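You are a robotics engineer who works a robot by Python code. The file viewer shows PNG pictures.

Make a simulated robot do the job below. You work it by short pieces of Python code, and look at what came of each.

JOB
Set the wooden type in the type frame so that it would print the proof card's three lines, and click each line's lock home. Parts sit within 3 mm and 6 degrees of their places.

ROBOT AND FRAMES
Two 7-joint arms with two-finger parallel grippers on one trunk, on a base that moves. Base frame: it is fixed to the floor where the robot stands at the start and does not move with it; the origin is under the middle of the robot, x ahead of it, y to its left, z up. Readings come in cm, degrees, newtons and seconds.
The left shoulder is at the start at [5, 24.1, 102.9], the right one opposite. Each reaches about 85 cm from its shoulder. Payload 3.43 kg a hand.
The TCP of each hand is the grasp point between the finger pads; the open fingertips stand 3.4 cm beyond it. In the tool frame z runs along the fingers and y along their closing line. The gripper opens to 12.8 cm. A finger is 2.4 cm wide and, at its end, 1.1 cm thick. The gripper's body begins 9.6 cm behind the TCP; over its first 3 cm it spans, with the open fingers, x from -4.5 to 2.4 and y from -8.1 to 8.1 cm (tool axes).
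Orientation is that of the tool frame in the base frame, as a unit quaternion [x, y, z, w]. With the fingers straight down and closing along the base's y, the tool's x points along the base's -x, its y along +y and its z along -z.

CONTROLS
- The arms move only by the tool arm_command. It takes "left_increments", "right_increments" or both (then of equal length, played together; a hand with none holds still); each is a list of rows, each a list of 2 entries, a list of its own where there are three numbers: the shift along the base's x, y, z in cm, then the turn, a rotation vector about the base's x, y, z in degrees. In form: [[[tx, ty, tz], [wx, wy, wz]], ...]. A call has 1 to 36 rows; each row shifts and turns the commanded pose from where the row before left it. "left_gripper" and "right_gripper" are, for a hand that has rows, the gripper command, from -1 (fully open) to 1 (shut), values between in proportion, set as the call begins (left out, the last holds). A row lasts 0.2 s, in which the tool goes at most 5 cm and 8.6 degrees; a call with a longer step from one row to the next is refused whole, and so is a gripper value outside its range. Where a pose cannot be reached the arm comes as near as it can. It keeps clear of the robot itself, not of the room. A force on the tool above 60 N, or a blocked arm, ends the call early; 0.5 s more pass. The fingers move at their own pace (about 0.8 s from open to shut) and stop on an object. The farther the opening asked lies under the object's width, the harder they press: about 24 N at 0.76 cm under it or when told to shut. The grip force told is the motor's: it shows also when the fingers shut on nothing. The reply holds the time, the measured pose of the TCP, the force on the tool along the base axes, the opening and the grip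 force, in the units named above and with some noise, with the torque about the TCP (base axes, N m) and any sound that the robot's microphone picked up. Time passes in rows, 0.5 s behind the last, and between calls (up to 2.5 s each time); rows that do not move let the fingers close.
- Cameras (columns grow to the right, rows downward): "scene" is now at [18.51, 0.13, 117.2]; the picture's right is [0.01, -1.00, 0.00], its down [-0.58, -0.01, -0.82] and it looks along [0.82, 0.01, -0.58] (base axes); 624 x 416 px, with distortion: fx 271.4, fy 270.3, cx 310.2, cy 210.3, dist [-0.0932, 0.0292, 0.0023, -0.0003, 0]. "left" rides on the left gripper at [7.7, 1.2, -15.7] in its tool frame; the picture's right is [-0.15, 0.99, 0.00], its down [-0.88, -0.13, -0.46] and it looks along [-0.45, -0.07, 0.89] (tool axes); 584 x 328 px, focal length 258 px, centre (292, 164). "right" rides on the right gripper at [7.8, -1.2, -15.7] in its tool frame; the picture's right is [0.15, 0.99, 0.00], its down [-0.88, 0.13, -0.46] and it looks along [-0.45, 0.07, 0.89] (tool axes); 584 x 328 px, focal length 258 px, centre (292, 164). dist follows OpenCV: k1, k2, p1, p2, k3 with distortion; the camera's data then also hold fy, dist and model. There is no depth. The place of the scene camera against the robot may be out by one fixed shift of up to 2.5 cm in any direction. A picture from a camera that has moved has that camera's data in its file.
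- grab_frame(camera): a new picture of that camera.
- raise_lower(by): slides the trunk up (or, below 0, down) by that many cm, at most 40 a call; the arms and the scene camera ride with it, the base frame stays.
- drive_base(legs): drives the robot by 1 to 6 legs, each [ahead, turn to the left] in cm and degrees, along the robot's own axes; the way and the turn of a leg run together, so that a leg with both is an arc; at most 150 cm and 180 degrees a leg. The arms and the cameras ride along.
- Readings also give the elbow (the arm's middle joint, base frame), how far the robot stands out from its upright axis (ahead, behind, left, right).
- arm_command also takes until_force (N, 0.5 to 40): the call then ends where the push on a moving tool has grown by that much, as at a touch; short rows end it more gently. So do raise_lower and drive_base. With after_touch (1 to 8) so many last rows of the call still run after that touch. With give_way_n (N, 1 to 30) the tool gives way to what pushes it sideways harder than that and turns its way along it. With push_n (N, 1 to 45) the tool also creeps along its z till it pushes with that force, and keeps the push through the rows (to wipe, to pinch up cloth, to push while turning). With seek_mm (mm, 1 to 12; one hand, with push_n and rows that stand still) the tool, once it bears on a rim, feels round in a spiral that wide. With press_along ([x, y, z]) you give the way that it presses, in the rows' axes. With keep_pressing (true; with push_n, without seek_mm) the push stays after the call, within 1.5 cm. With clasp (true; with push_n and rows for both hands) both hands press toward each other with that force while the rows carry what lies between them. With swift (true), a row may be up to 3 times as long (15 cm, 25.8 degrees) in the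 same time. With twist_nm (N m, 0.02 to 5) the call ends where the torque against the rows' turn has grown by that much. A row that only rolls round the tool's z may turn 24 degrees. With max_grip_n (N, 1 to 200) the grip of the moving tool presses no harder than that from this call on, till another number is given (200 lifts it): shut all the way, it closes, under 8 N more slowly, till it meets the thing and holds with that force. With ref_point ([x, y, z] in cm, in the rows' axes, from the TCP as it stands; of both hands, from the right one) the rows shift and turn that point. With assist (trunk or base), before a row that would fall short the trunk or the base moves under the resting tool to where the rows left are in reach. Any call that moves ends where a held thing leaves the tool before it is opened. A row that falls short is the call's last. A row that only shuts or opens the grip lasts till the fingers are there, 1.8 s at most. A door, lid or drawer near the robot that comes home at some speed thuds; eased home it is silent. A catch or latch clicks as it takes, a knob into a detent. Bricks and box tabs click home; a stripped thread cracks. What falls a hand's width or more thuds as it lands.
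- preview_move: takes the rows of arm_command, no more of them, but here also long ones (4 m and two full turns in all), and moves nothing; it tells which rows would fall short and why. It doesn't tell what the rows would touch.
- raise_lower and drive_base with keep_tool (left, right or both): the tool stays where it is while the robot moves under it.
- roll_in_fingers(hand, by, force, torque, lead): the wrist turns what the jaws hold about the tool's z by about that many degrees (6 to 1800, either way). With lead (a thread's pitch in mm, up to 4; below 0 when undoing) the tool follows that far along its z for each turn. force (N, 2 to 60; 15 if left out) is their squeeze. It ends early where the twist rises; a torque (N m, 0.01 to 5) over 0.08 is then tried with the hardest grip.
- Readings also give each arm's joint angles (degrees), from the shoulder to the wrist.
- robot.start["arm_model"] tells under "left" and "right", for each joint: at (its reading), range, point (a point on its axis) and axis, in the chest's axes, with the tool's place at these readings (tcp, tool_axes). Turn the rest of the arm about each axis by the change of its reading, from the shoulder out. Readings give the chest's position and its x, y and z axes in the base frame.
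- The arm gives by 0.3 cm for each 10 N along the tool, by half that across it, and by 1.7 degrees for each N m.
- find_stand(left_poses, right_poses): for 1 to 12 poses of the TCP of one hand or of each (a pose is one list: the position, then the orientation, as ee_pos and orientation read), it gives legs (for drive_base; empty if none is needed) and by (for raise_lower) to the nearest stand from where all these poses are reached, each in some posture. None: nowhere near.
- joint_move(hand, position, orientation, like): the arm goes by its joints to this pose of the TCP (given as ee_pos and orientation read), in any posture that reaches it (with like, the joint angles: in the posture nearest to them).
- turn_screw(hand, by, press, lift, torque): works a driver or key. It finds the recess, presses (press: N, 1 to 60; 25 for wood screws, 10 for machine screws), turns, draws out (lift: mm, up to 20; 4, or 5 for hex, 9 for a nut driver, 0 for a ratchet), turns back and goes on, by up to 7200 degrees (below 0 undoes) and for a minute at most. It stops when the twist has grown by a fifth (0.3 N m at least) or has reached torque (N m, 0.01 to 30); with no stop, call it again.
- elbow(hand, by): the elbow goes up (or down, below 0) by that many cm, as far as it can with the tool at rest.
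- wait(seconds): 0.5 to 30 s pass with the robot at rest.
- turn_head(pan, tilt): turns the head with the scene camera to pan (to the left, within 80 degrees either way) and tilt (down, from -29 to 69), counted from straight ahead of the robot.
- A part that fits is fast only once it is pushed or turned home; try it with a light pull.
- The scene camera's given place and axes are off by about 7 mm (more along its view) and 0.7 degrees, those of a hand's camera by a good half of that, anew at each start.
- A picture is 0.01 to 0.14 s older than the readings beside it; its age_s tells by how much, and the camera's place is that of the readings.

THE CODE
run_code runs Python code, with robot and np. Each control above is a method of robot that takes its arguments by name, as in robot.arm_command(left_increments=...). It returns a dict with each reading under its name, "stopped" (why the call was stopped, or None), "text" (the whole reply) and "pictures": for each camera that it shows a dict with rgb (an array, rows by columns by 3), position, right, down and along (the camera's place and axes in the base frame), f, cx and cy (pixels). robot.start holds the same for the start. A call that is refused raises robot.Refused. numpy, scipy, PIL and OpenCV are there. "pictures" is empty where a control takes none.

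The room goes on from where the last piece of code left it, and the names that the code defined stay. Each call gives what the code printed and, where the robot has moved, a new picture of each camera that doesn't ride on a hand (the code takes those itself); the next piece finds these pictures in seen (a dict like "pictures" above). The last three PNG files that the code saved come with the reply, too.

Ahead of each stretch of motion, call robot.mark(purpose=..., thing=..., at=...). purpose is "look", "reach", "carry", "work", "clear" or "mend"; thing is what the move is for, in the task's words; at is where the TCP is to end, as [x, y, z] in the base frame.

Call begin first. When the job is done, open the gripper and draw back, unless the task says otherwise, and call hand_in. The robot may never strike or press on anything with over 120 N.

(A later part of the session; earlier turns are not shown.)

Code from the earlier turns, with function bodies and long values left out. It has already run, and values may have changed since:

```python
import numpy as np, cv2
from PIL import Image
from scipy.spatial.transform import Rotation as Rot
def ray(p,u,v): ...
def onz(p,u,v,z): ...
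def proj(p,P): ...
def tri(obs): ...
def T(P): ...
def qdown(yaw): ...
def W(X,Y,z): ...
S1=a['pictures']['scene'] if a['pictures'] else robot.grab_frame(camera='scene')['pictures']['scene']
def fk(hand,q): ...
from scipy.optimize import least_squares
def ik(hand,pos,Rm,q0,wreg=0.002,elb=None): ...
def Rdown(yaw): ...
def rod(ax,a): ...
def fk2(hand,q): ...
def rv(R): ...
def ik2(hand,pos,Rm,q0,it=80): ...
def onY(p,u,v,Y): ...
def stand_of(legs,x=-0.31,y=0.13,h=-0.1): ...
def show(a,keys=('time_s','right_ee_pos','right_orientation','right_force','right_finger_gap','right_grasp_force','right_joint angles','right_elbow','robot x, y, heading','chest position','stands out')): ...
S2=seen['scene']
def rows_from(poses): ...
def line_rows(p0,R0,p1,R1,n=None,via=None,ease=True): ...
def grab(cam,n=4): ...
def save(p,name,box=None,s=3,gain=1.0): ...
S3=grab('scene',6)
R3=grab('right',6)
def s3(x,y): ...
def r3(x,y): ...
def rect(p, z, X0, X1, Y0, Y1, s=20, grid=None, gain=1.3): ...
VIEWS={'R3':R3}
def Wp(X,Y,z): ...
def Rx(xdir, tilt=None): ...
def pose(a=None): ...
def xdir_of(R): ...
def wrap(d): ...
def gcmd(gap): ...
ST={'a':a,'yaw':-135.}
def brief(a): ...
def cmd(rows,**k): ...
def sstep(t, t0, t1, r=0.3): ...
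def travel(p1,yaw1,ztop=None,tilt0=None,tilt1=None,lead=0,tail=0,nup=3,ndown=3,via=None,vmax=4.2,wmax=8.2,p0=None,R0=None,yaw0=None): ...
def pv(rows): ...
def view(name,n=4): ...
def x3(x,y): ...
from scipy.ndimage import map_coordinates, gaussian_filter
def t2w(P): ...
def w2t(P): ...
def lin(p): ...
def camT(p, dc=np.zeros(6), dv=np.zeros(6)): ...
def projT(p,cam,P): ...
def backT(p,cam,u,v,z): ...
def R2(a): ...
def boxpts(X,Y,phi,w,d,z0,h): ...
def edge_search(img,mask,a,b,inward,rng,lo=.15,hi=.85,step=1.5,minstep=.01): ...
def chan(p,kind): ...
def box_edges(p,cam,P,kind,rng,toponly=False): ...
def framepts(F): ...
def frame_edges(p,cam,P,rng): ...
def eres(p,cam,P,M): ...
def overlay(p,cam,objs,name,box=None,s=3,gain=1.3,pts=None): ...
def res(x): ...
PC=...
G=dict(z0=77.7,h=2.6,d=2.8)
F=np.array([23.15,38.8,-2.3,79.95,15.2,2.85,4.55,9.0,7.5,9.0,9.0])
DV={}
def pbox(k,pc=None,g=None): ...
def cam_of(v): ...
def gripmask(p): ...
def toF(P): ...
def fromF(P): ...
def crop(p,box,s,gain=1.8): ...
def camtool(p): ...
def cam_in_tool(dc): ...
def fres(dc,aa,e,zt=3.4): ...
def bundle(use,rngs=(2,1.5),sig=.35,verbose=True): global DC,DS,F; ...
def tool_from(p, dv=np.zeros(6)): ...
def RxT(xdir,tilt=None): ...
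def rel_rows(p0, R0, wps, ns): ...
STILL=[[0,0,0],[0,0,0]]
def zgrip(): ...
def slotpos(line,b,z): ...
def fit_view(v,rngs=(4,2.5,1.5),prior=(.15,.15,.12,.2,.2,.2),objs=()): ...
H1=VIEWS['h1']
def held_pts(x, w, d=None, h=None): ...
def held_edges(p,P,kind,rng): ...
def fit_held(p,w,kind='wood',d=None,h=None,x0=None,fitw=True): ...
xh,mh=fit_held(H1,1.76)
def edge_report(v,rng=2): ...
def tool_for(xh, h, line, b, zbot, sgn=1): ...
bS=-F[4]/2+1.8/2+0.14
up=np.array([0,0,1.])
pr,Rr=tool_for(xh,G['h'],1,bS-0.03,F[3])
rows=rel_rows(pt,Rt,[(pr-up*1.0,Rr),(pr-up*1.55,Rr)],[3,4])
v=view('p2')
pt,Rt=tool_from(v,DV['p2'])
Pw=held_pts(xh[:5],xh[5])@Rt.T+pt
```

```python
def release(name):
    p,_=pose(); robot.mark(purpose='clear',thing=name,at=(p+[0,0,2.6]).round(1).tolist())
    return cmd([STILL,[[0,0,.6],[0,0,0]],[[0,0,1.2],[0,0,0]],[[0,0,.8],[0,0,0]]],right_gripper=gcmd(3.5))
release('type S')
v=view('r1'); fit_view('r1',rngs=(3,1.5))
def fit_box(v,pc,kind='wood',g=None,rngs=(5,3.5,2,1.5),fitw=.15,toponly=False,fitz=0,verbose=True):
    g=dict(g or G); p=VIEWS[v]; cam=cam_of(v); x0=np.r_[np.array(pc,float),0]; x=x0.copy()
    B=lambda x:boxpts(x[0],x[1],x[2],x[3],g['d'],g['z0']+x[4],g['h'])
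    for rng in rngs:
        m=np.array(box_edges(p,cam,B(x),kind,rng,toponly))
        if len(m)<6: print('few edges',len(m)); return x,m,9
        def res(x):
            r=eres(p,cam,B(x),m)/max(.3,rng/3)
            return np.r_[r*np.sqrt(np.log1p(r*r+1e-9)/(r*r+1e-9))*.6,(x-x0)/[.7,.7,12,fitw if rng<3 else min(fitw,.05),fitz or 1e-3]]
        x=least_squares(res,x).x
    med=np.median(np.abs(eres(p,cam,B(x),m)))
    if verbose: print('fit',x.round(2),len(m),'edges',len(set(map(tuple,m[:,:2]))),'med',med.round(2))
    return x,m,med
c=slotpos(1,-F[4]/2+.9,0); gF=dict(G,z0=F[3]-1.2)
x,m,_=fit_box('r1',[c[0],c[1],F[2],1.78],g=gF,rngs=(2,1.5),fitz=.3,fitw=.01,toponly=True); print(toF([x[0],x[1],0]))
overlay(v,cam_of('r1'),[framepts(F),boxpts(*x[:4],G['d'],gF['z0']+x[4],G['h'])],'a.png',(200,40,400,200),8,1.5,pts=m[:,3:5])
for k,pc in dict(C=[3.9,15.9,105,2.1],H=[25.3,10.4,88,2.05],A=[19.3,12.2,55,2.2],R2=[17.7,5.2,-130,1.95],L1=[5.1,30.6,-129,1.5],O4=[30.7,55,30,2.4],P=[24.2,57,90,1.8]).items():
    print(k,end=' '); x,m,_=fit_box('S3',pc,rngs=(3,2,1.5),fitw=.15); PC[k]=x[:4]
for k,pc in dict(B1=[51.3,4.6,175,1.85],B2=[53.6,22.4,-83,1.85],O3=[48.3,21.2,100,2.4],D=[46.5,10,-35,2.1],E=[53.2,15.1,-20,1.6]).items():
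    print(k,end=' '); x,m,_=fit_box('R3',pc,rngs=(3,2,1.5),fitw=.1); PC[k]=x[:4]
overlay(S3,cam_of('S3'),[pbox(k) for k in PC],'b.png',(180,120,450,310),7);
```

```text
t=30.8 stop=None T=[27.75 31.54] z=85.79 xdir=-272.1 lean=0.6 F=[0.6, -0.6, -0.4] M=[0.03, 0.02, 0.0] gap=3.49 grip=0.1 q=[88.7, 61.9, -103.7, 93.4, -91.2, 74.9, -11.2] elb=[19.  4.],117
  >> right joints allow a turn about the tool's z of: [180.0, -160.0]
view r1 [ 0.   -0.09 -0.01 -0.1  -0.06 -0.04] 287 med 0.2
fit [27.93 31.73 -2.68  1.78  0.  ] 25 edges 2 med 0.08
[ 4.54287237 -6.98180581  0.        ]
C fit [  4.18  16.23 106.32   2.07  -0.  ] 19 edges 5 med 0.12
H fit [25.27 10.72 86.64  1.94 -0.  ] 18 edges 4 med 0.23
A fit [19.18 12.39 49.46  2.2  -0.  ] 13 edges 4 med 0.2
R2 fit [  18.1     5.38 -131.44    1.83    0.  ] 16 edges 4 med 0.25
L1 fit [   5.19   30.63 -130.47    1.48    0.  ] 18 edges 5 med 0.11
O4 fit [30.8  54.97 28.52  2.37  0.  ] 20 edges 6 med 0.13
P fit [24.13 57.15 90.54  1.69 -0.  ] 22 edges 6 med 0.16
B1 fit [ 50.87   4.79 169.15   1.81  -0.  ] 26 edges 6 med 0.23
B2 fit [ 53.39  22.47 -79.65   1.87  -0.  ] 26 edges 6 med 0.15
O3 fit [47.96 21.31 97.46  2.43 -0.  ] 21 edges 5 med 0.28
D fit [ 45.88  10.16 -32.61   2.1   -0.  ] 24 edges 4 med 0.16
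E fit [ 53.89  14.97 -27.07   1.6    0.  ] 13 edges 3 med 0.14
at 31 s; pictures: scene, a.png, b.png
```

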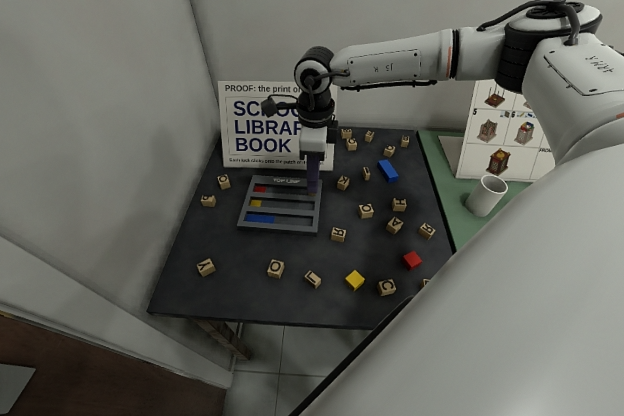

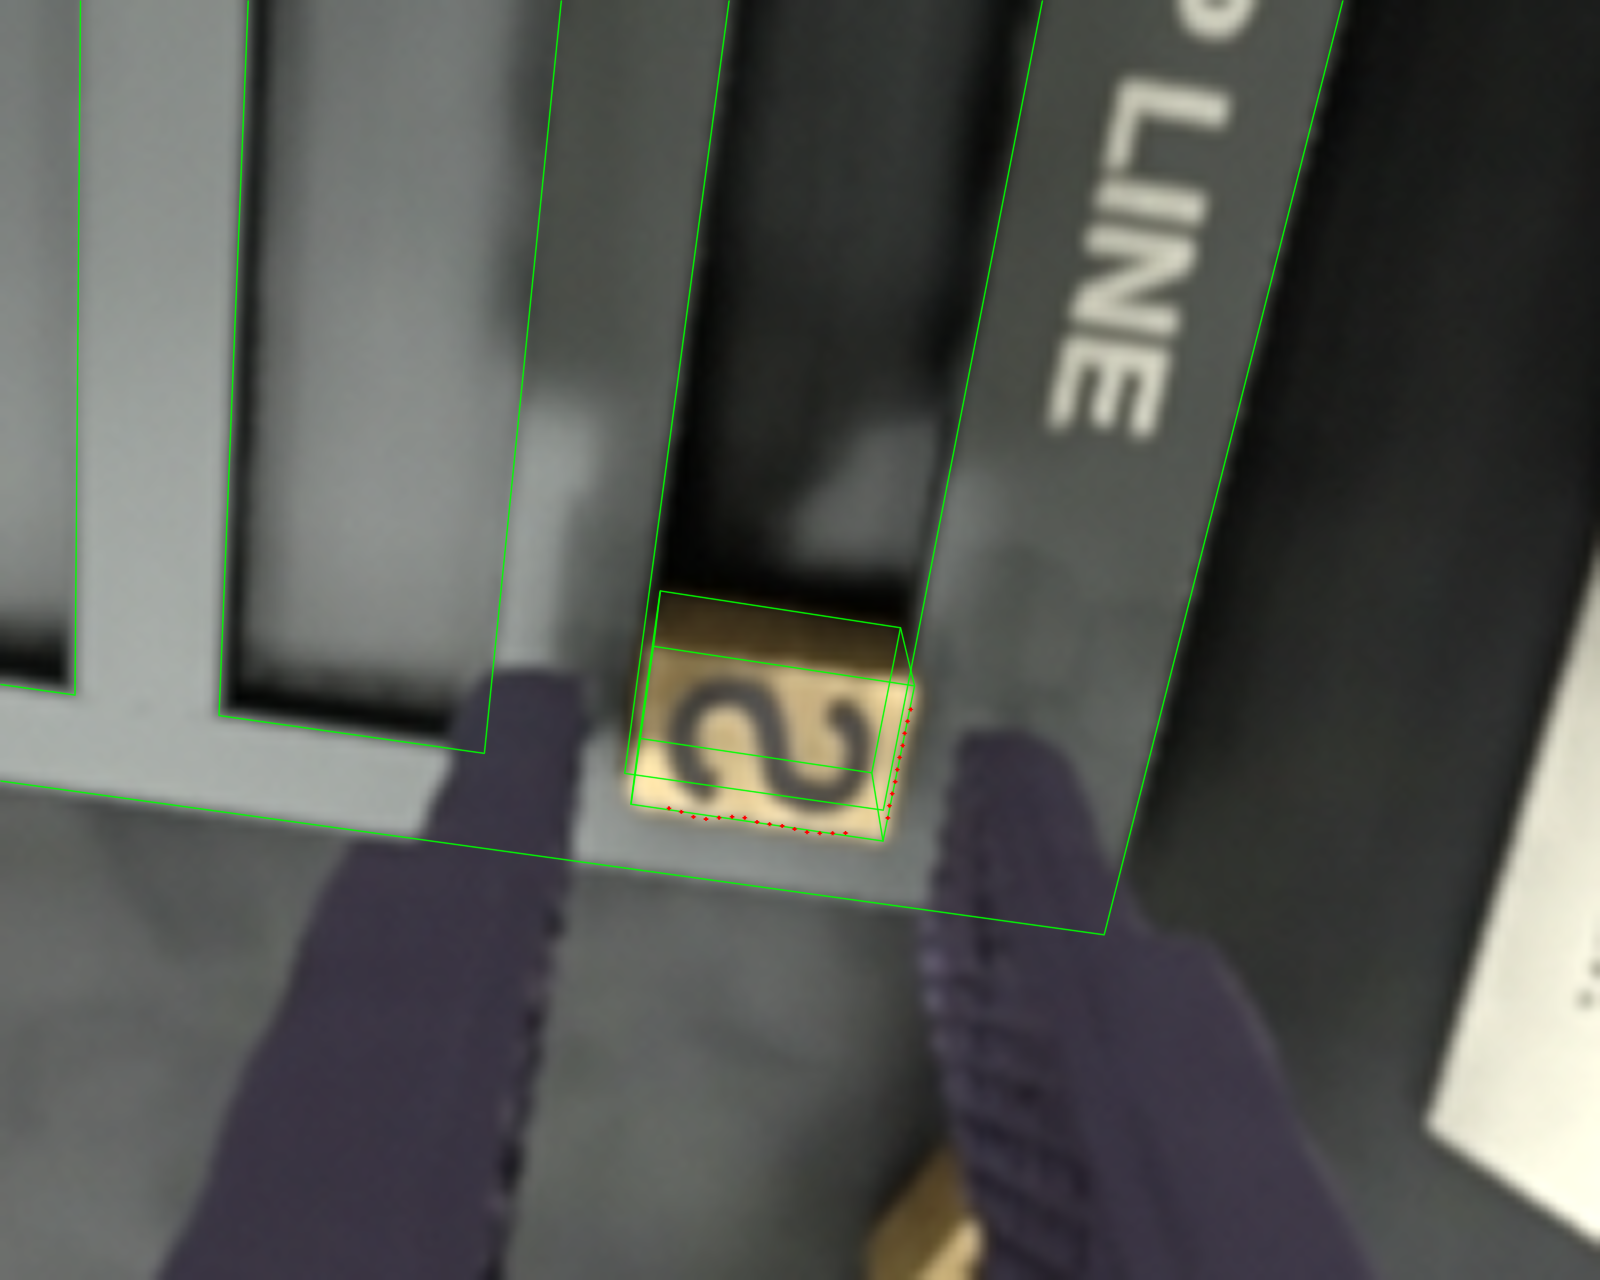

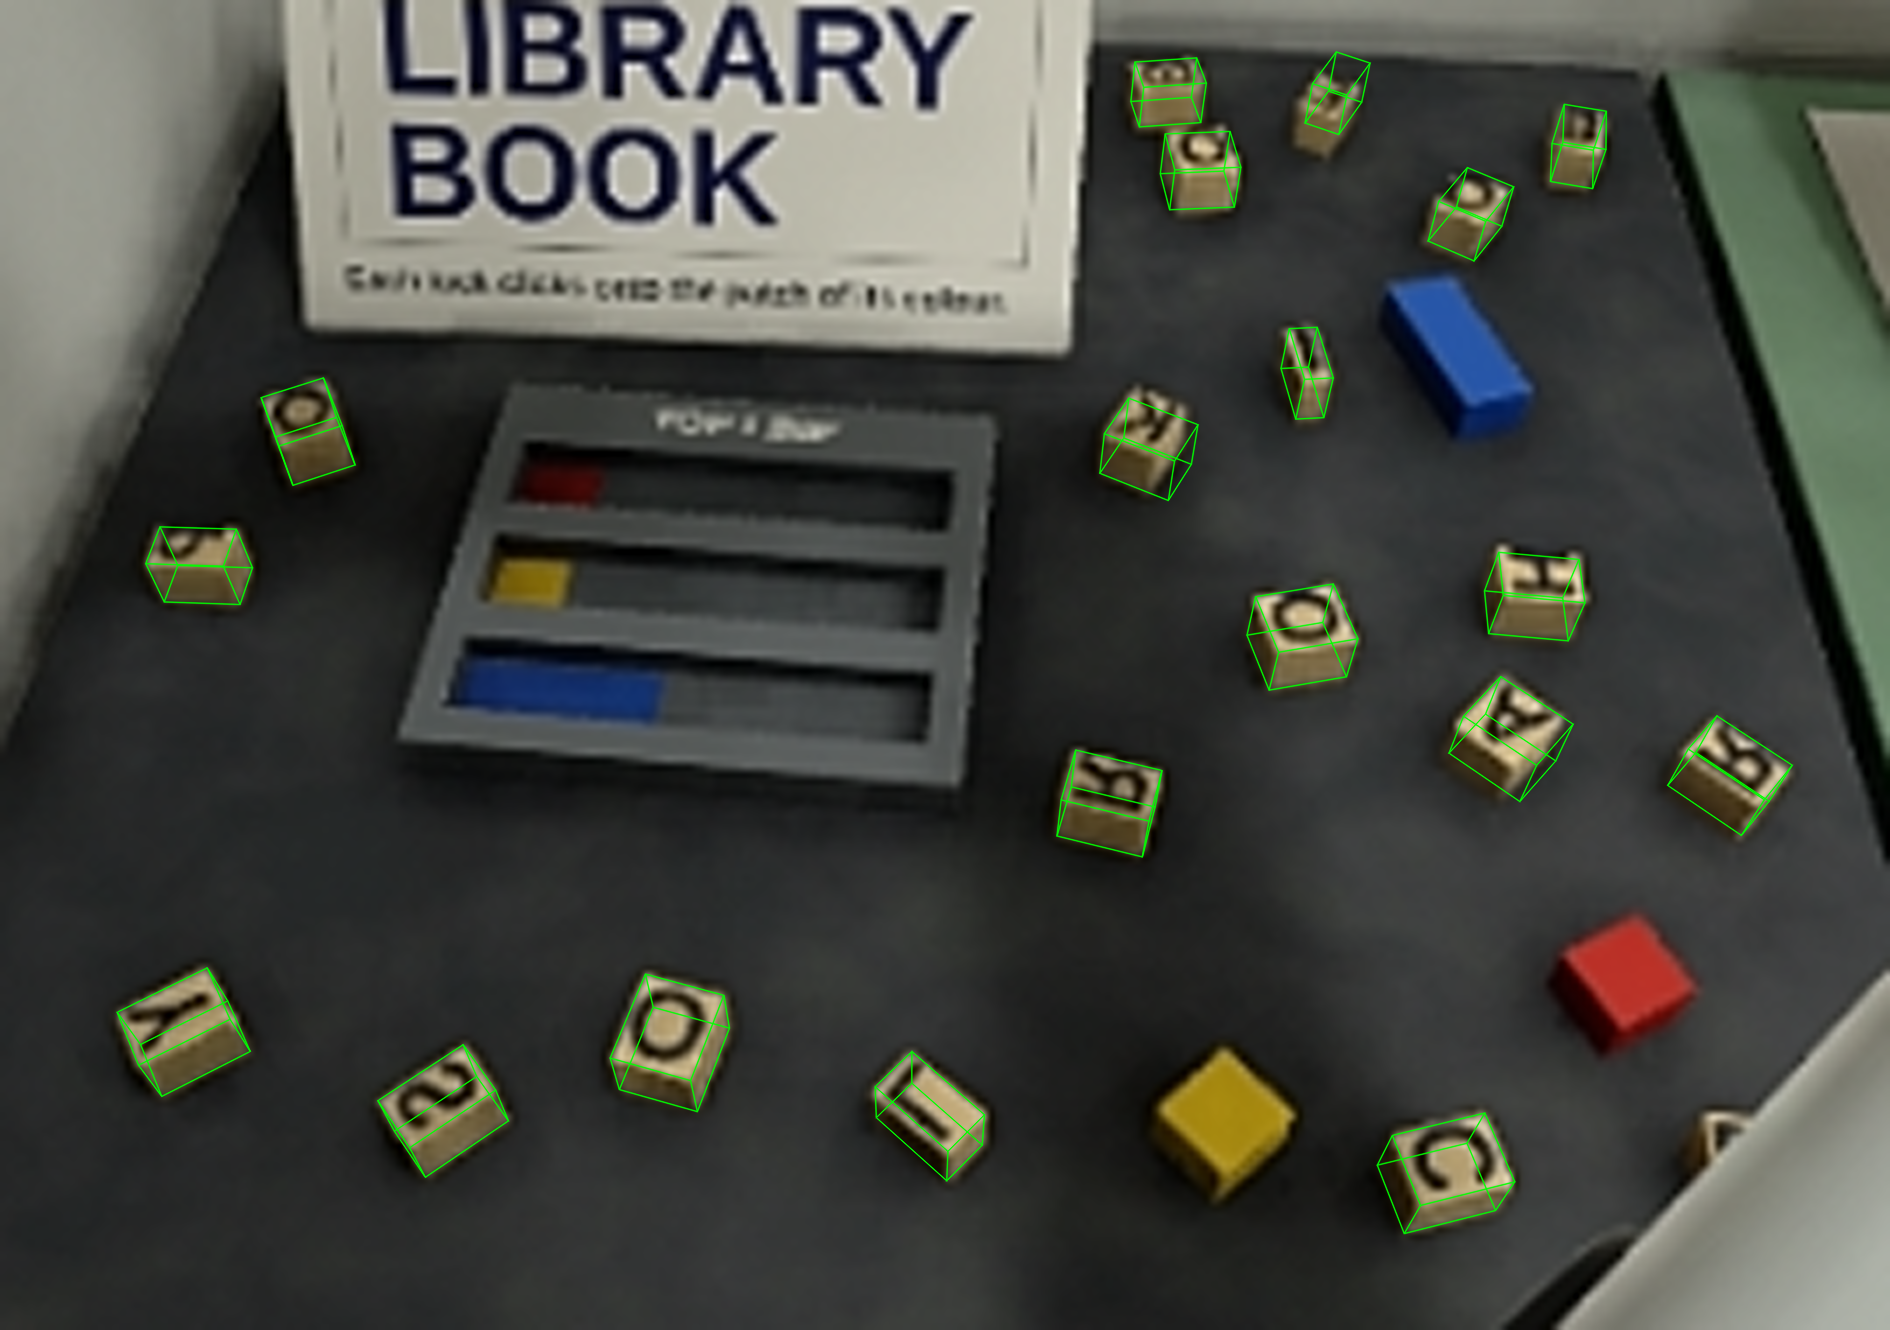

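```python
PC['K']=np.array([31.9,23.85,63,1.9]); PC['E']=np.array([53.0,15.1,-24,1.6])
SET={1:[('S',-F[4]/2+1.8)],2:[],3:[]}
ZH=85.4
X,Y,phi,w=PC['C']
rows=travel(Wp(X,Y,ZH),phi+90-360)
pv(rows)
q=np.array(ST['a']['right_joint angles']); 
def chest():
    a=ST['a']; return np.array(a['chest position']),np.array(a['chest axes']).T
c,Rc=chest(); print('shoulder',w2t(c+Rc@[5,-24.1,0]).round(1))
```

```text
preview 16 right hand would fall short: row 13, 14, 15 (row 13: joint 4 at its end (1 is at the shoulder); short by 1.2 cm and 4.0 degrees; the last pose is in reach with the trunk moved by -25.0 cm; with assist the robot looks for a place from which the rows are in reach)
shoulder [-11.1  10.7 118. ]
at 31 s; pictures: scene
```

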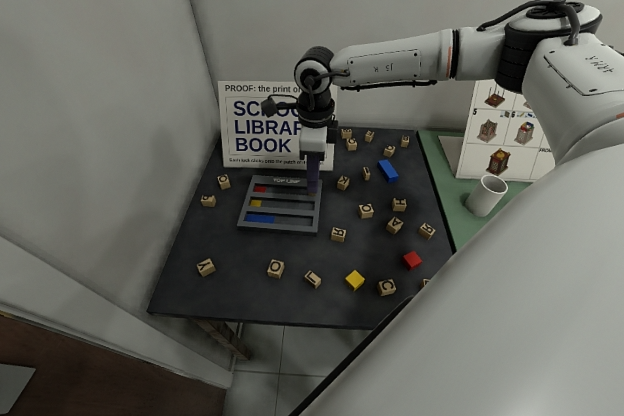

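```python
for q4 in(2,10,20,30,130,135,140,144):
    p,R,pts,_=fk2('right',[90,40,-100,q4,-90,80,0]); print(q4,np.linalg.norm(pts[5]-[5,-24.11,0]).round(1),end='; ')
print(np.linalg.norm(pts[5]-p))
S2r=dict(S2)
im=rect(S2,79.9,-2,16,2,28,60,2); Image.fromarray(im).save('a.png')
im=rect(S1,79.9,-2,16,2,28,60,2); Image.fromarray(im).save('b.png')
```

```text
2 61.1; 10 61.1; 20 60.8; 30 60.0; 130 29.4; 135 27.1; 140 24.6; 144 22.7; 23.60000469322745
at 31 s; pictures: a.png, b.png
```

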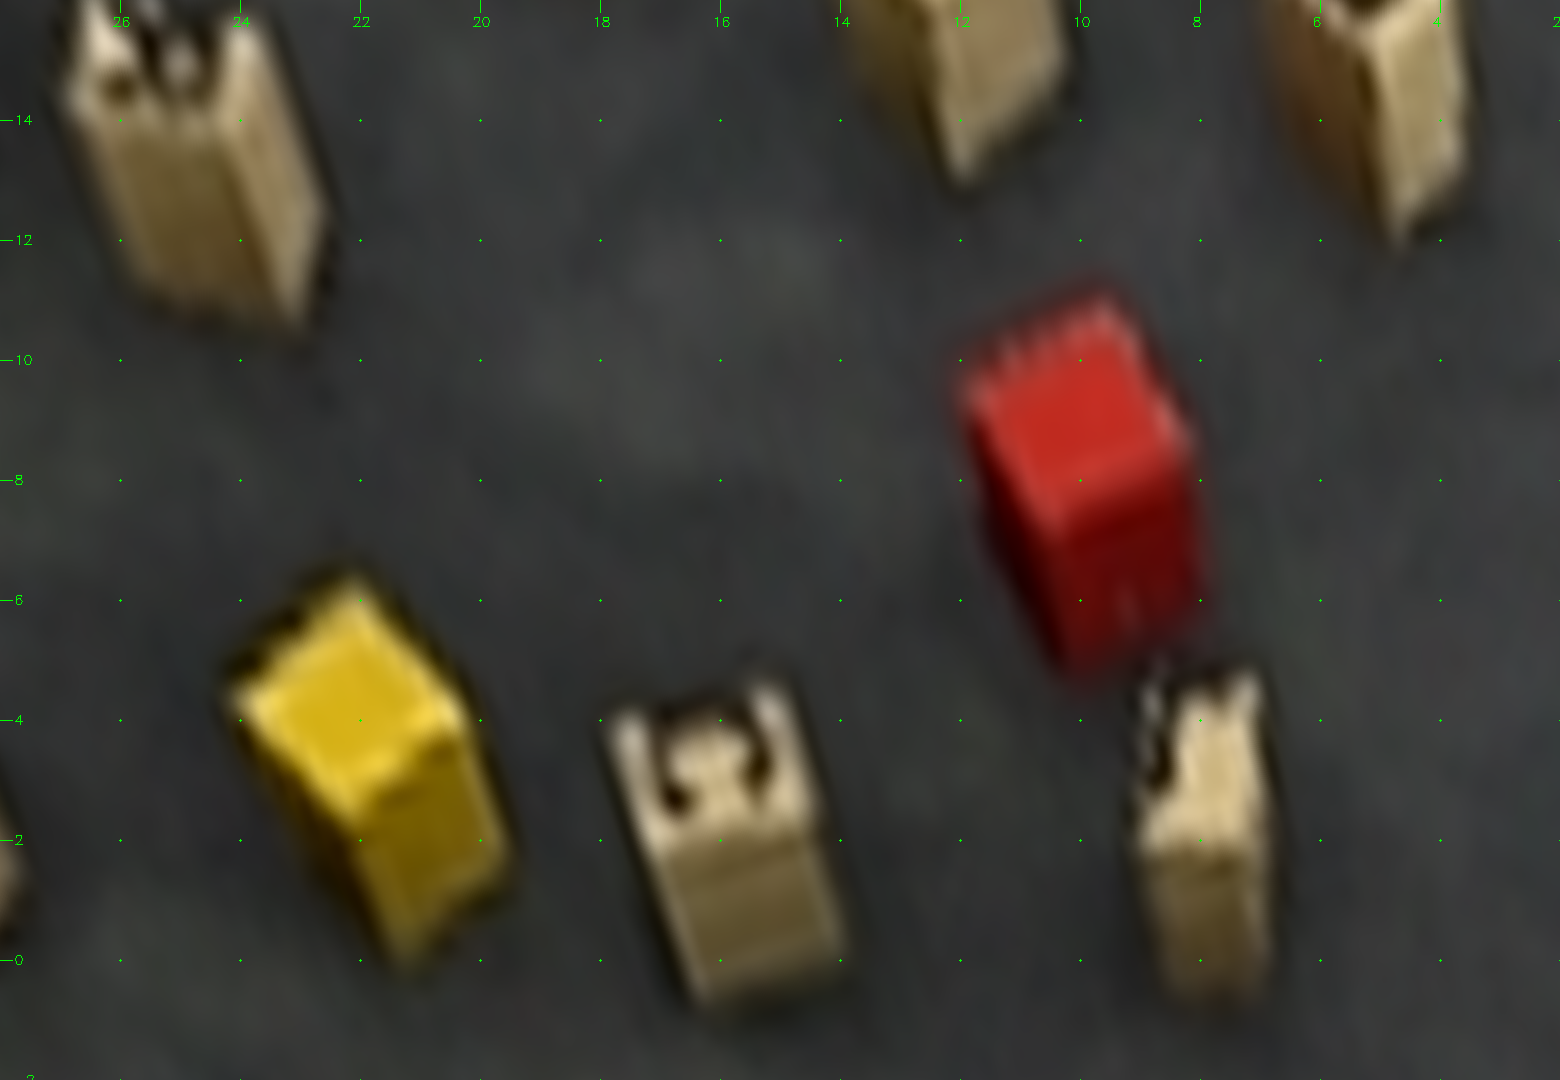

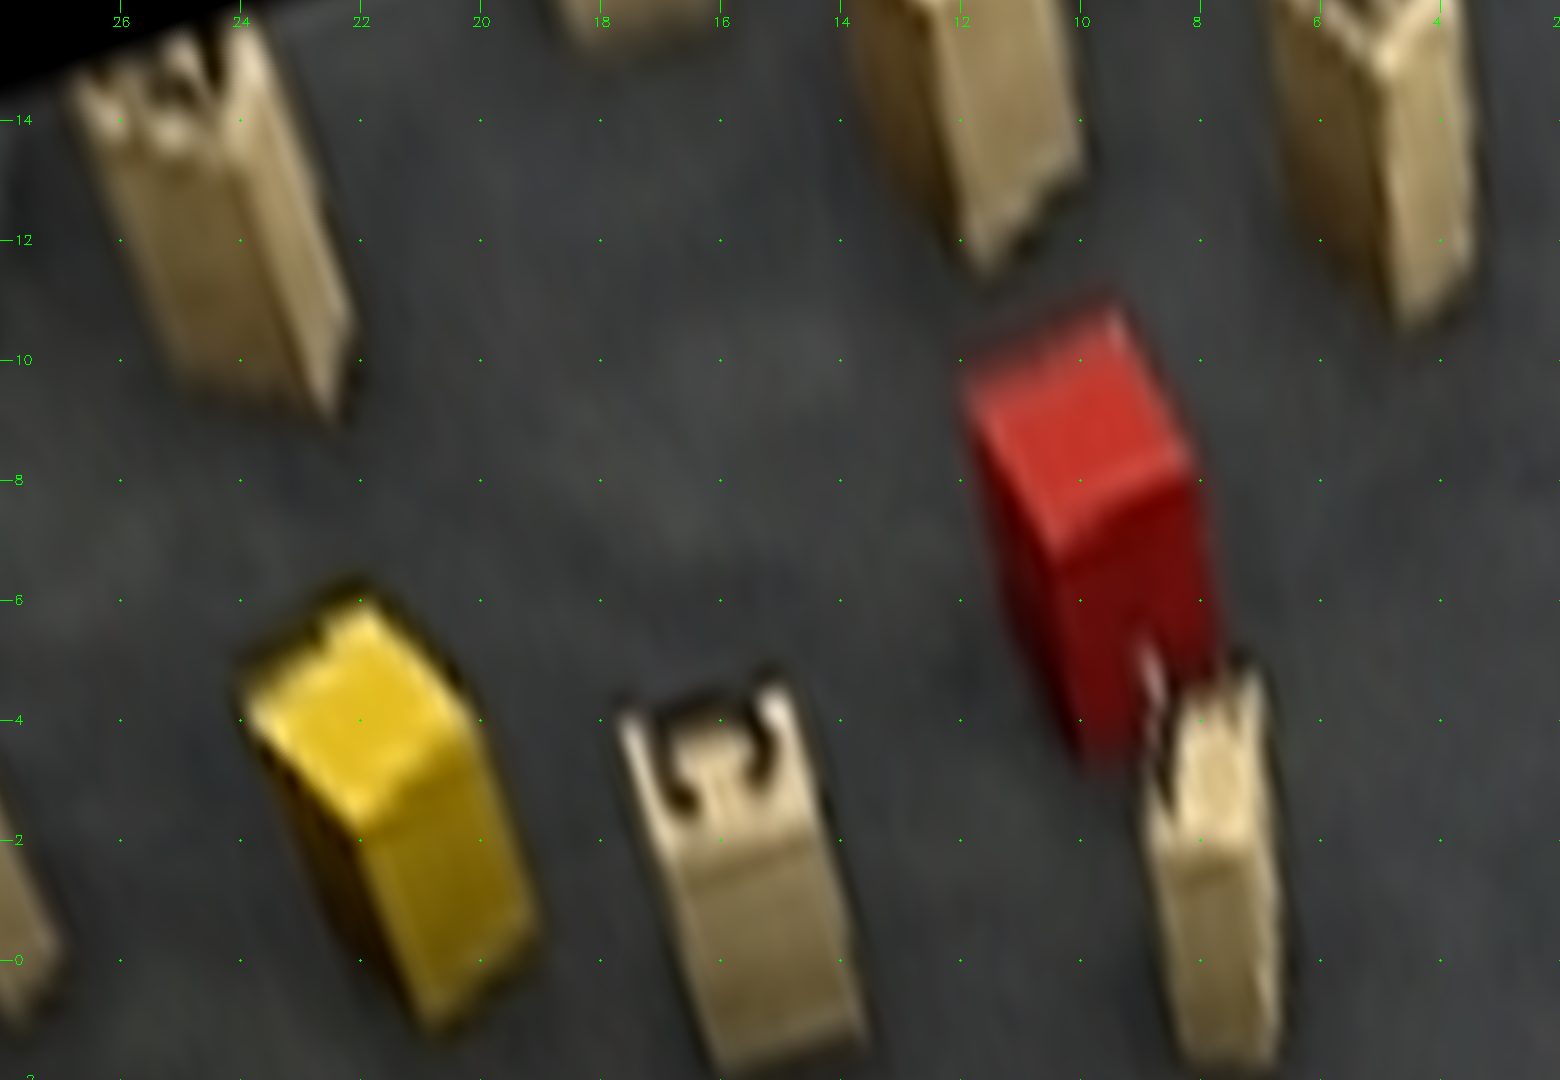

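```python
robot.mark(purpose='reach',thing='type C',at=Wp(PC['C'][0],PC['C'][1],82.5).round(1).tolist())
a=robot.raise_lower(by=4.8,keep_tool='right'); ST['a']=a; brief(a)
a=robot.drive_base(legs=[[-6,0]]); ST['a']=a; brief(a)
c,Rc=chest(); print('shoulder',w2t(c+Rc@[5,-24.1,0]).round(1),a['robot x, y, heading'])
X,Y,phi,w=PC['C']
rows=travel(Wp(X,Y,ZH),phi+90-360)
if pv(rows):
    cmd(rows,right_gripper=gcmd(4.6)); v=view('C_h')
    x,m,med=fit_box('C_h',PC['C'])
    overlay(v,cam_of('C_h'),[pbox('C',x[:4])],'a.png',(60,0,524,230),4,pts=m[:,3:5])
```

```text
t=32.1 stop=None T=[27.66 31.6 ] z=85.70 xdir=-272.0 lean=0.5 F=[0.0, 1.1, -0.9] M=[-0.01, -0.03, -0.01] gap=3.49 grip=0.0 q=[83.9, 59.4, -106.0, 89.8, -92.8, 68.7, -11.6] elb=[20.  5.],120
t=33.4 stop=None T=[23.46 27.11] z=85.84 xdir=-272.2 lean=0.3 F=[0.1, 0.3, -0.1] M=[0.04, -0.02, 0.0] gap=3.49 grip=0.0 q=[84.0, 59.5, -106.0, 89.9, -92.8, 68.7, -11.6] elb=[15.  0.],120
shoulder [-15.3   6.4 122.8] [43.98, 11.41, 25.2]
preview 16 every row is in reach
t=37.0 stop=None T=[ 4.11 16.01] z=85.42 xdir=-163.6 lean=0.3 F=[-0.3, -1.3, -0.8] M=[-0.04, -0.04, -0.04] gap=4.61 grip=0.0 q=[82.4, 81.6, -117.2, 137.7, -117.8, 68.1, -89.7] elb=[ 11. -11.],121
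  >> right joints allow a turn about the tool's z of: [260.0, -80.0]
fit [  3.99  16.3  105.62   2.12   0.  ] 44 edges 4 med 0.12
at 37 s; pictures: scene, a.png
```

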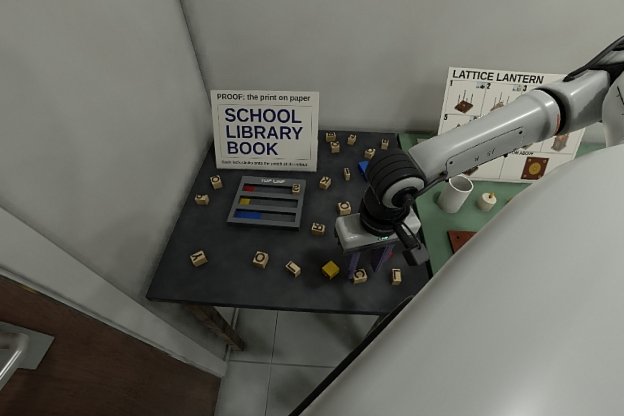

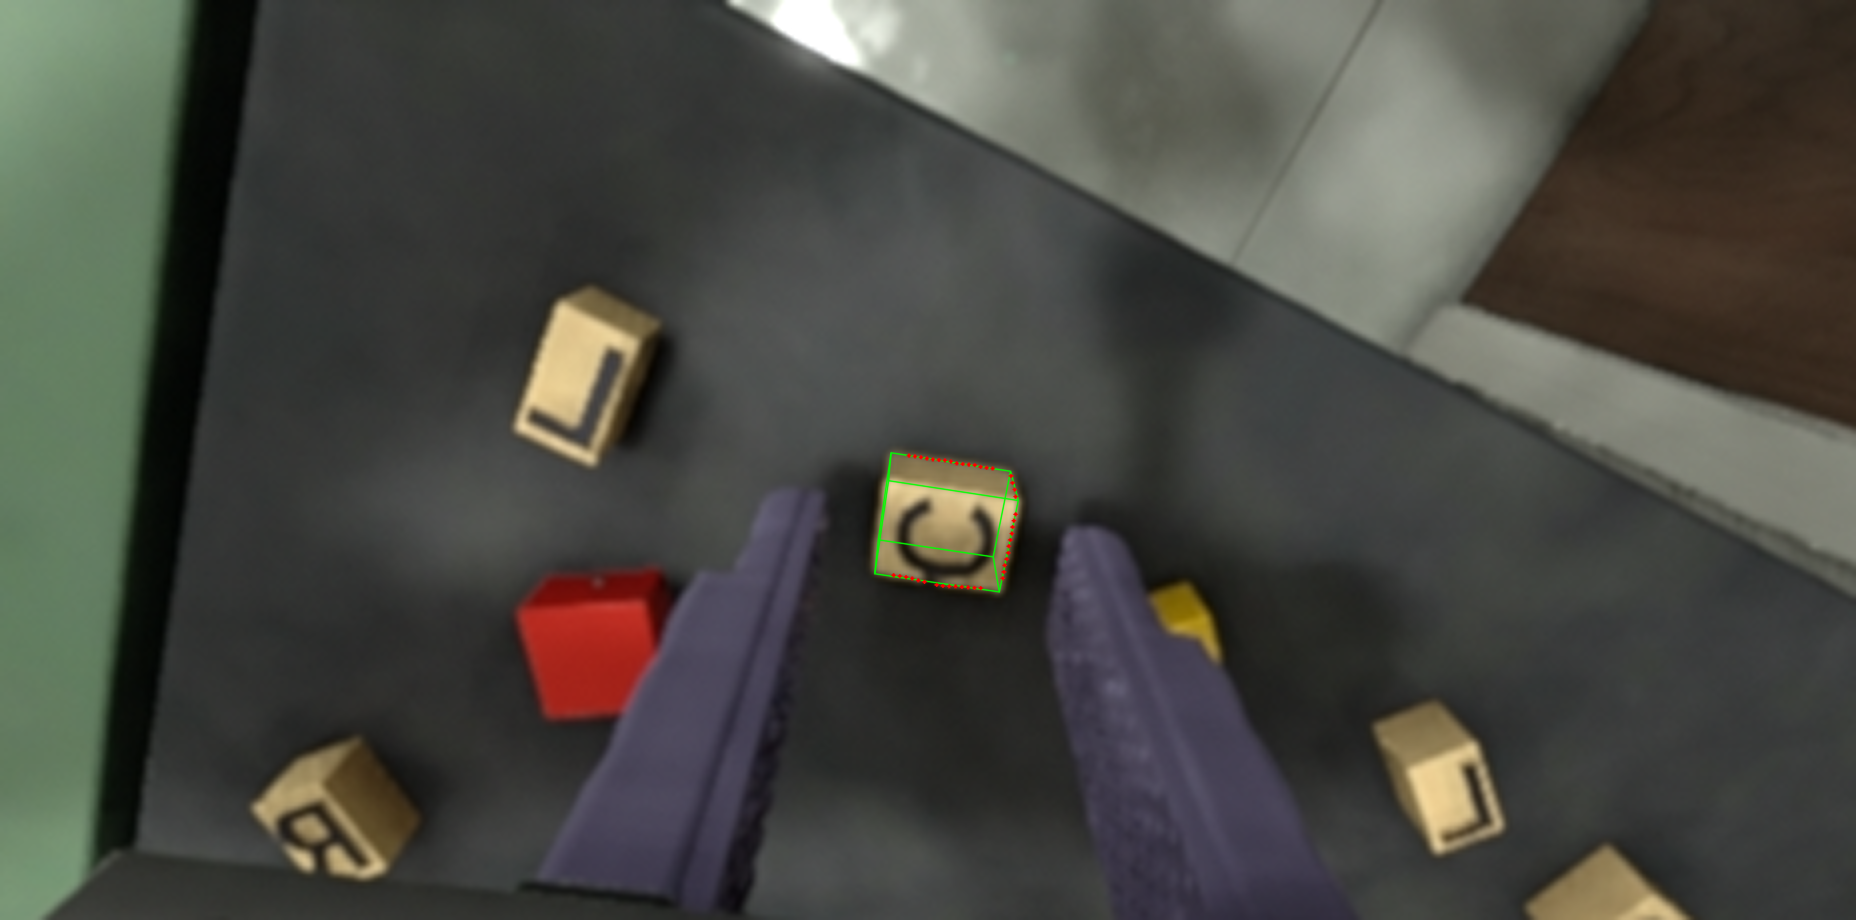

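```python
PC['C']=x[:4]
def rectF(v,z,a0,a1,b0,b1,s=60,gain=1.5,grid=1):
    p=VIEWS[v];cam=cam_of(v)
    As=a1-(np.arange(int((a1-a0)*s))+.5)/s; Bs=b1-(np.arange(int((b1-b0)*s))+.5)/s; BB,AA=np.meshgrid(Bs,As)
    uv=projT(p,cam,fromF(np.stack([AA,BB,np.full(AA.shape,z)],-1).reshape(-1,3))).reshape(AA.shape+(2,)).astype(np.float32)
    im=cv2.remap(np.asarray(p['rgb'],np.float32),uv[...,0],uv[...,1],cv2.INTER_CUBIC); im=np.ascontiguousarray(np.clip(im*gain,0,255).astype(np.uint8))
    if grid:
        for b in np.arange(np.ceil(b0),b1,grid):
            x=int((b1-b)*s); cv2.line(im,(x,0),(x,12),(0,255,0),1); cv2.putText(im,f'{b:g}',(x-8,26),0,.45,(0,255,0),1)
    return im
def patch_edge(v,line,kind,b0,z):
    p=VIEWS[v];cam=cam_of(v); bs=np.arange(b0-1.2,b0+1.2,.02); img=chan(p,kind); out=[]
    for da in(-.3,0,.3,.6):
        uv=projT(p,cam,np.array([slotpos(line,b,z)+R2(F[2])@[da,0,0] for b in bs])); pr=map_coordinates(img,[uv[:,1],uv[:,0]],order=3,prefilter=False)
        g=np.gradient(pr); out.append(bs[np.argmax(g)])
    return np.round(out,2)
zf=F[3]-1.2
for v in('R3','S3'): print(v,patch_edge(v,1,'red',4.8,zf),patch_edge(v,2,'yellow',4.8,zf),patch_edge(v,3,'blue',1.2,zf))
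for v in('v1','v2','h1','g0'): print(v,patch_edge(v,3,'blue',1.2,zf))
print('right end',-F[4]/2)
S5=grab('scene'); VIEWS['S5']=S5
def fit_lock(v,kind,pc,d=2.77,h=2.1,rngs=(4,3,2,1.5),z0=None):
    p=VIEWS[v];cam=cam_of(v); x0=np.r_[pc,d,h];x=x0.copy(); z0=z0 or G['z0']
    B=lambda x:boxpts(x[0],x[1],x[2],x[3],x[4],z0,x[5])
    for rng in rngs:
        m=np.array(box_edges(p,cam,B(x),kind,rng))
        def res(x):
            r=eres(p,cam,B(x),m)/max(.3,rng/3); return np.r_[r*np.sqrt(np.log1p(r*r+1e-9)/(r*r+1e-9))*.6,(x-x0)/[.7,.7,12,.4,.1,.2]]
        x=least_squares(res,x).x
    print(kind,v,x.round(2),len(m),len(set(map(tuple,m[:,:2]))),np.median(np.abs(eres(p,cam,B(x),m))).round(2)); return x,B(x)
xr,Br=fit_lock('C_h','red',[9.8,10.1,28,2.8]); fit_lock('S3','red',[9.8,10.1,28,2.8]); xy_,By=fit_lock('S3','yellow',[5.2,22.2,48,2.8]); xb,Bb=fit_lock('R3','blue',[37.3,11.8,110,6.4]); fit_lock('S3','blue',[37.3,11.8,110,6.4])
x,m,_=fit_box('C_h',[4.2,7.9,175,1.5]); PC['L2']=x[:4]
fit_box('C_h',PC['L1'])
overlay(VIEWS['C_h'],cam_of('C_h'),[Br,By,pbox('L2'),pbox('L1')],'a.png',(60,0,524,230),4)
overlay(R3,cam_of('R3'),[Bb],'b.png',(60,0,180,80),10)
Image.fromarray(np.vstack([rectF('R3',zf,-7.5,7.5,-9,9,40),rectF('S3',zf,-7.5,7.5,-9,9,40)])).save('c.png')
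```

```text
R3 [4.98 5.   4.98 5.  ] [5.3  5.28 5.28 5.28] [1.1  1.1  1.08 1.08]
S3 [5.26 5.   5.04 5.22] [5.36 5.38 5.4  5.38] [1.1  1.34 1.1  1.12]
v1 [1.12 1.12 1.12 1.12]
v2 [1.14 1.16 1.14 1.18]
h1 [1.12 1.12 1.12 1.1 ]
g0 [1.14 1.14 1.16 1.16]
right end -7.867513915368294
red C_h [10.14 10.18 29.48  2.57  2.75  1.99] 38 5 0.08
red S3 [10.18 10.28 28.97  2.69  2.76  2.11] 15 4 0.05
yellow S3 [ 5.61 22.15 44.62  2.    2.72  1.97] 25 5 0.28
blue R3 [ 37.57  12.04 109.54   6.2    2.76   2.04] 33 5 0.04
blue S3 [ 37.2   12.12 110.46   6.41   2.77   2.06] 22 4 0.07
fit [  4.17   8.07 177.23   1.35   0.  ] 55 edges 6 med 0.1
fit [   4.87   30.73 -126.78    1.44    0.  ] 44 edges 6 med 0.21
at 37 s; pictures: a.png, b.png, c.png
```

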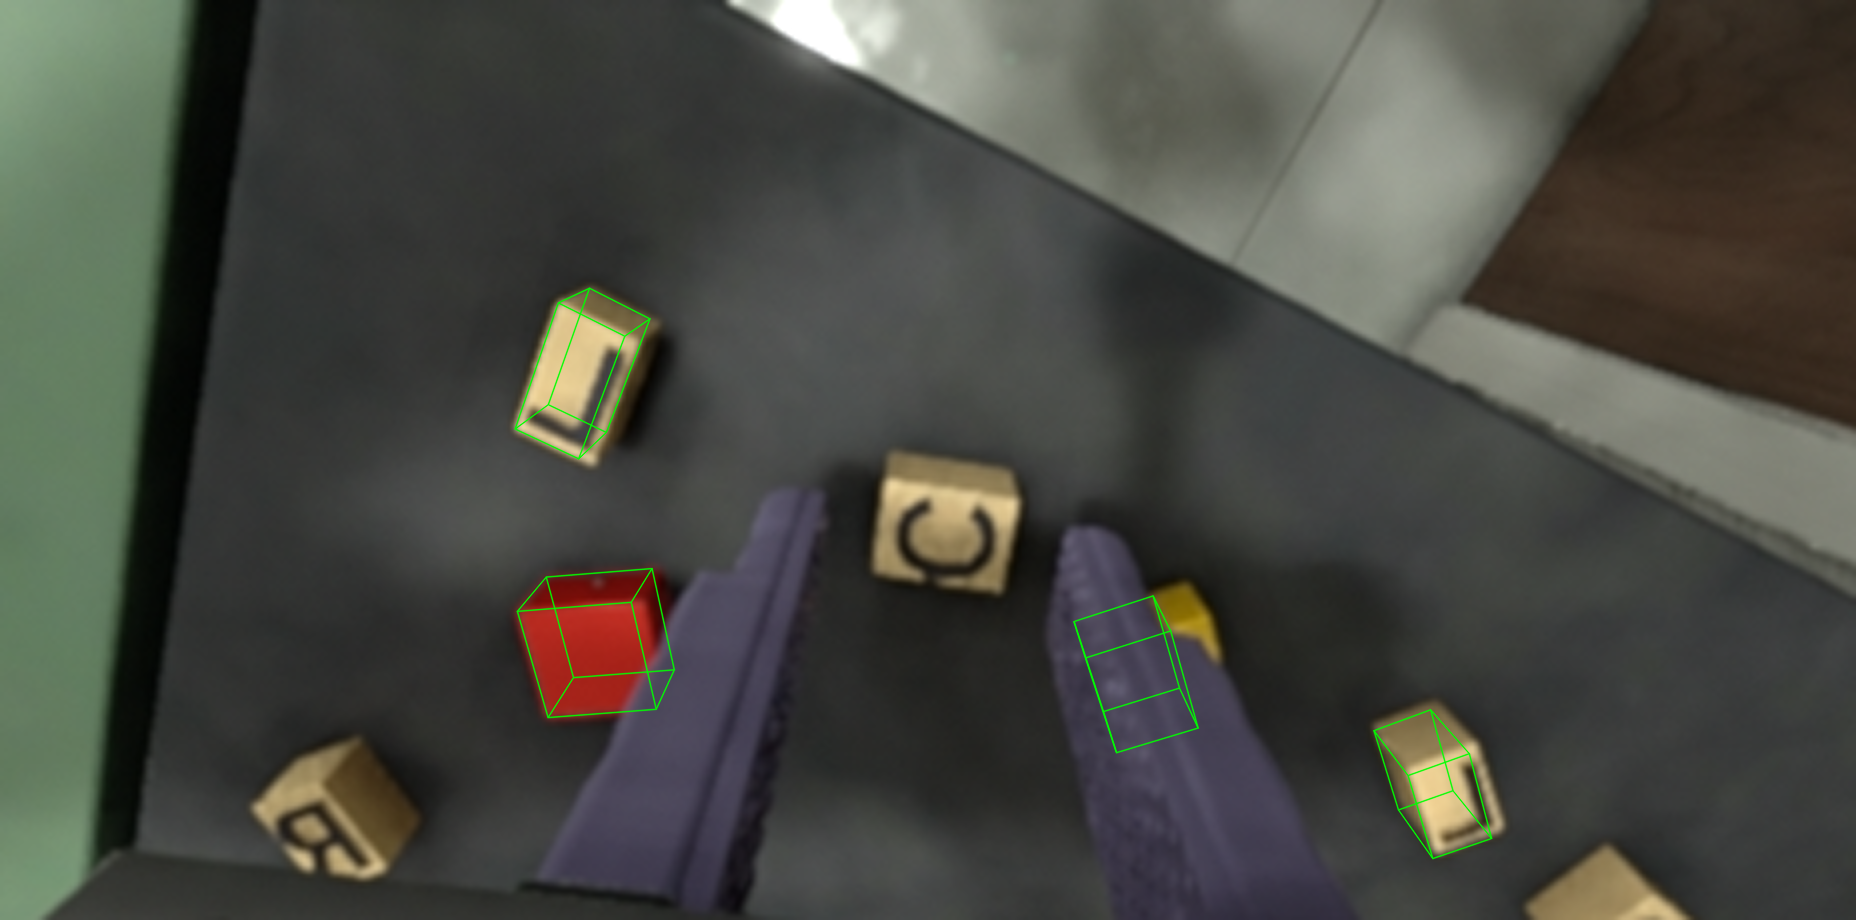

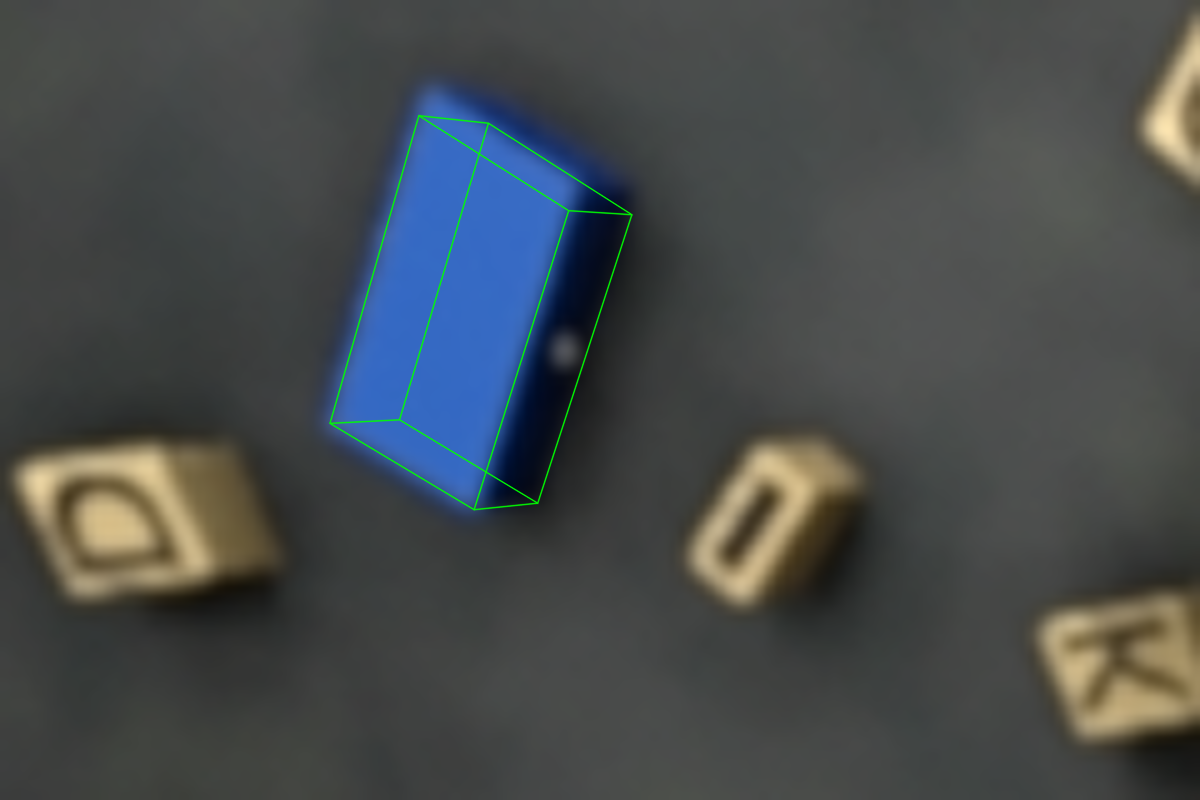

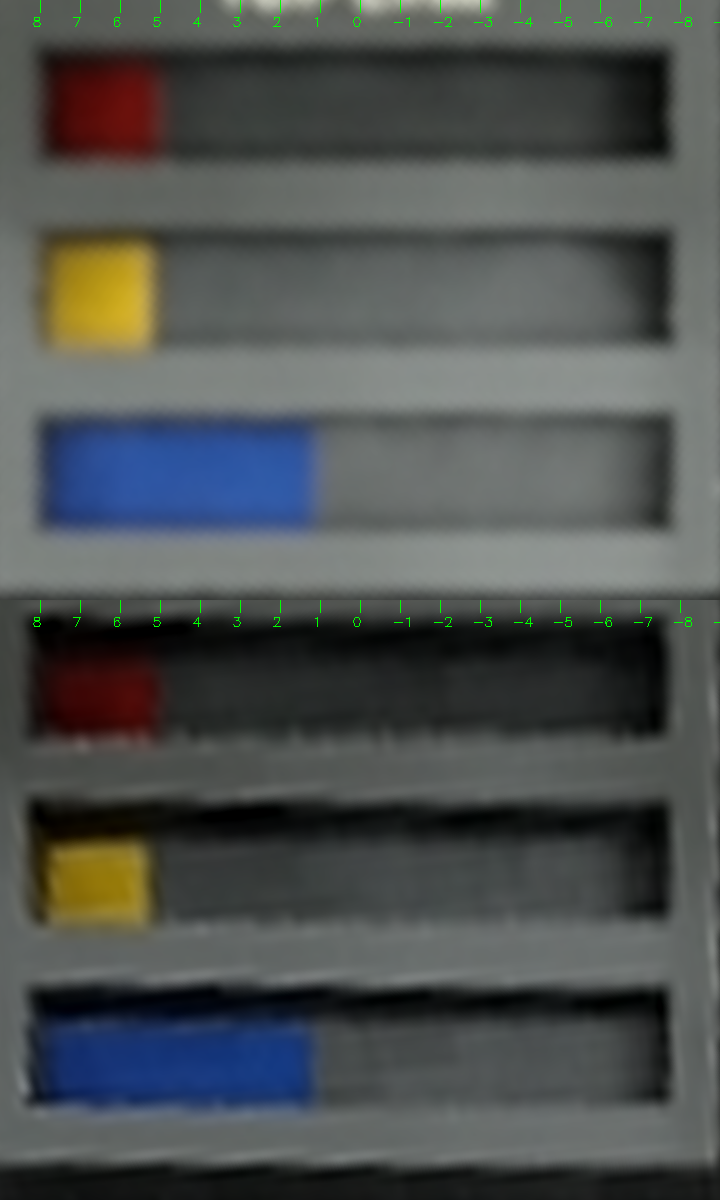

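```python
PC['L2']=np.array([4.17,8.17,177,1.6]); PC['L1']=np.array([5.0,30.7,-128,1.6])
WD=dict(S=1.80,C=2.15,H=2.0,O=2.45,L=1.6,I=1.11,B=1.85,R=1.97,A=2.2,Y=1.98,K=1.95)
LEFT={1:-F[4]/2+1.80,2:-F[4]/2,3:-F[4]/2}   # measured left face of the last piece set
TIGHT=dict(LEFT)
def near_yaw(t,ref=None): ref=ST['yaw'] if ref is None else ref; return ref+wrap(t-ref)
def descend_to(v,pc,sgn=1,dx=0,z=None,tilt=None):
    p0,R0_=tool_from(VIEWS[v],DV.get(v,np.zeros(6))); X,Y,phi,w=pc; Rg=RxT(phi+90*sgn,tilt); pg=np.array([X,Y,z or zgrip()])+Rg[:,0]*dx
    print('correction',(pg-p0).round(2),np.degrees(rv(Rg@R0_.T)).round(1))
    H=p0[2]-pg[2]
    return cmd(rel_rows(p0,R0_,[(pg+[0,0,H*.62],Rg),(pg+[0,0,H*.2],Rg),(pg,Rg)],[1,1,1]),until_force=None) if False else cmd(rel_rows(p0,R0_,[(pg+[0,0,H*.62],Rg),(pg+[0,0,H*.2],Rg),(pg,Rg)],[1,1,1]))
def carry(name,line,w,via=None,ztop=86.5,yaw=None,zh=85.7,b=None,nup=4,lead=2):
    b=LEFT[line]+w/2+.2 if b is None else b; tgt=slotpos(line,b,zh)
    rows=travel(t2w(tgt),-270+F[2] if yaw is None else yaw,ztop=ztop,lead=lead,nup=nup,ndown=3,via=via)
    if not pv(rows): return None
    robot.mark(purpose='carry',thing=f'{name} to line {line}',at=t2w(slotpos(line,b-.15,83.2)).round(1).tolist())
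    return cmd([STILL]+rows,right_gripper=gcmd(2.0))
def measure_held(vn,w,fname='a.png',kind='wood',x0=None,h=None):
    v=view(vn); fit_view(vn); xh,mh=fit_held(v,w,kind,x0=x0,h=h); pt,Rt=tool_from(v,DV[vn]); Pw=held_pts(xh[:5],xh[5],None,h)@Rt.T+pt; B=toF(Pw)[4:]
    print('bottom a',B[:,0].mean().round(2),'b',B[:,1].min().round(2),B[:,1].max().round(2),'z-top',(B[:,2].mean()-F[3]).round(2),'yaw',round(np.degrees(np.arctan2(*(B[0]-B[1])[[1,0]])),1))
    if fname: overlay(v,cam_of(vn),[framepts(F),Pw],fname,(180,30,420,210),6,1.5,pts=mh[:,3:5])
    return xh
descend_to('C_h',PC['C'])
carry('type C',1,WD['C'])
xh=measure_held('C_p',2.12)
```

```text
correction [ 0.11  0.26 -2.82] [-0.2 -0.2 -0.8]
t=38.0 stop=None T=[ 4.13 16.42] z=82.50 xdir=-164.4 lean=0.3 F=[0.4, 0.5, -1.3] M=[0.01, -0.03, -0.02] gap=4.61 grip=0.0 q=[78.4, 77.6, -118.6, 133.9, -121.6, 64.5, -86.3] elb=[11. -9.],120
  >> right joints allow a turn about the tool's z of: [260.0, -90.0]
preview 18 every row is in reach
t=42.8 stop=None T=[27.97 33.78] z=85.88 xdir=-272.5 lean=0.3 F=[0.0, -0.2, -0.2] M=[0.04, 0.02, -0.04] gap=2.68 grip=23.6 q=[81.9, 44.4, -102.1, 66.9, -88.6, 71.6, -19.7] elb=[15.  8.],119
  >> right joints allow a turn about the tool's z of: [190.0, -150.0]
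view C_p [ 0.04  0.02  0.11 -0.15 -0.06 -0.12] 285 med 0.2
held [-0.09  0.03  2.71  0.41  0.44  2.14] 97 0.19
bottom a 4.62 b -5.81 -3.64 z-top 1.49 yaw -0.5
at 43 s; pictures: scene, a.png
```

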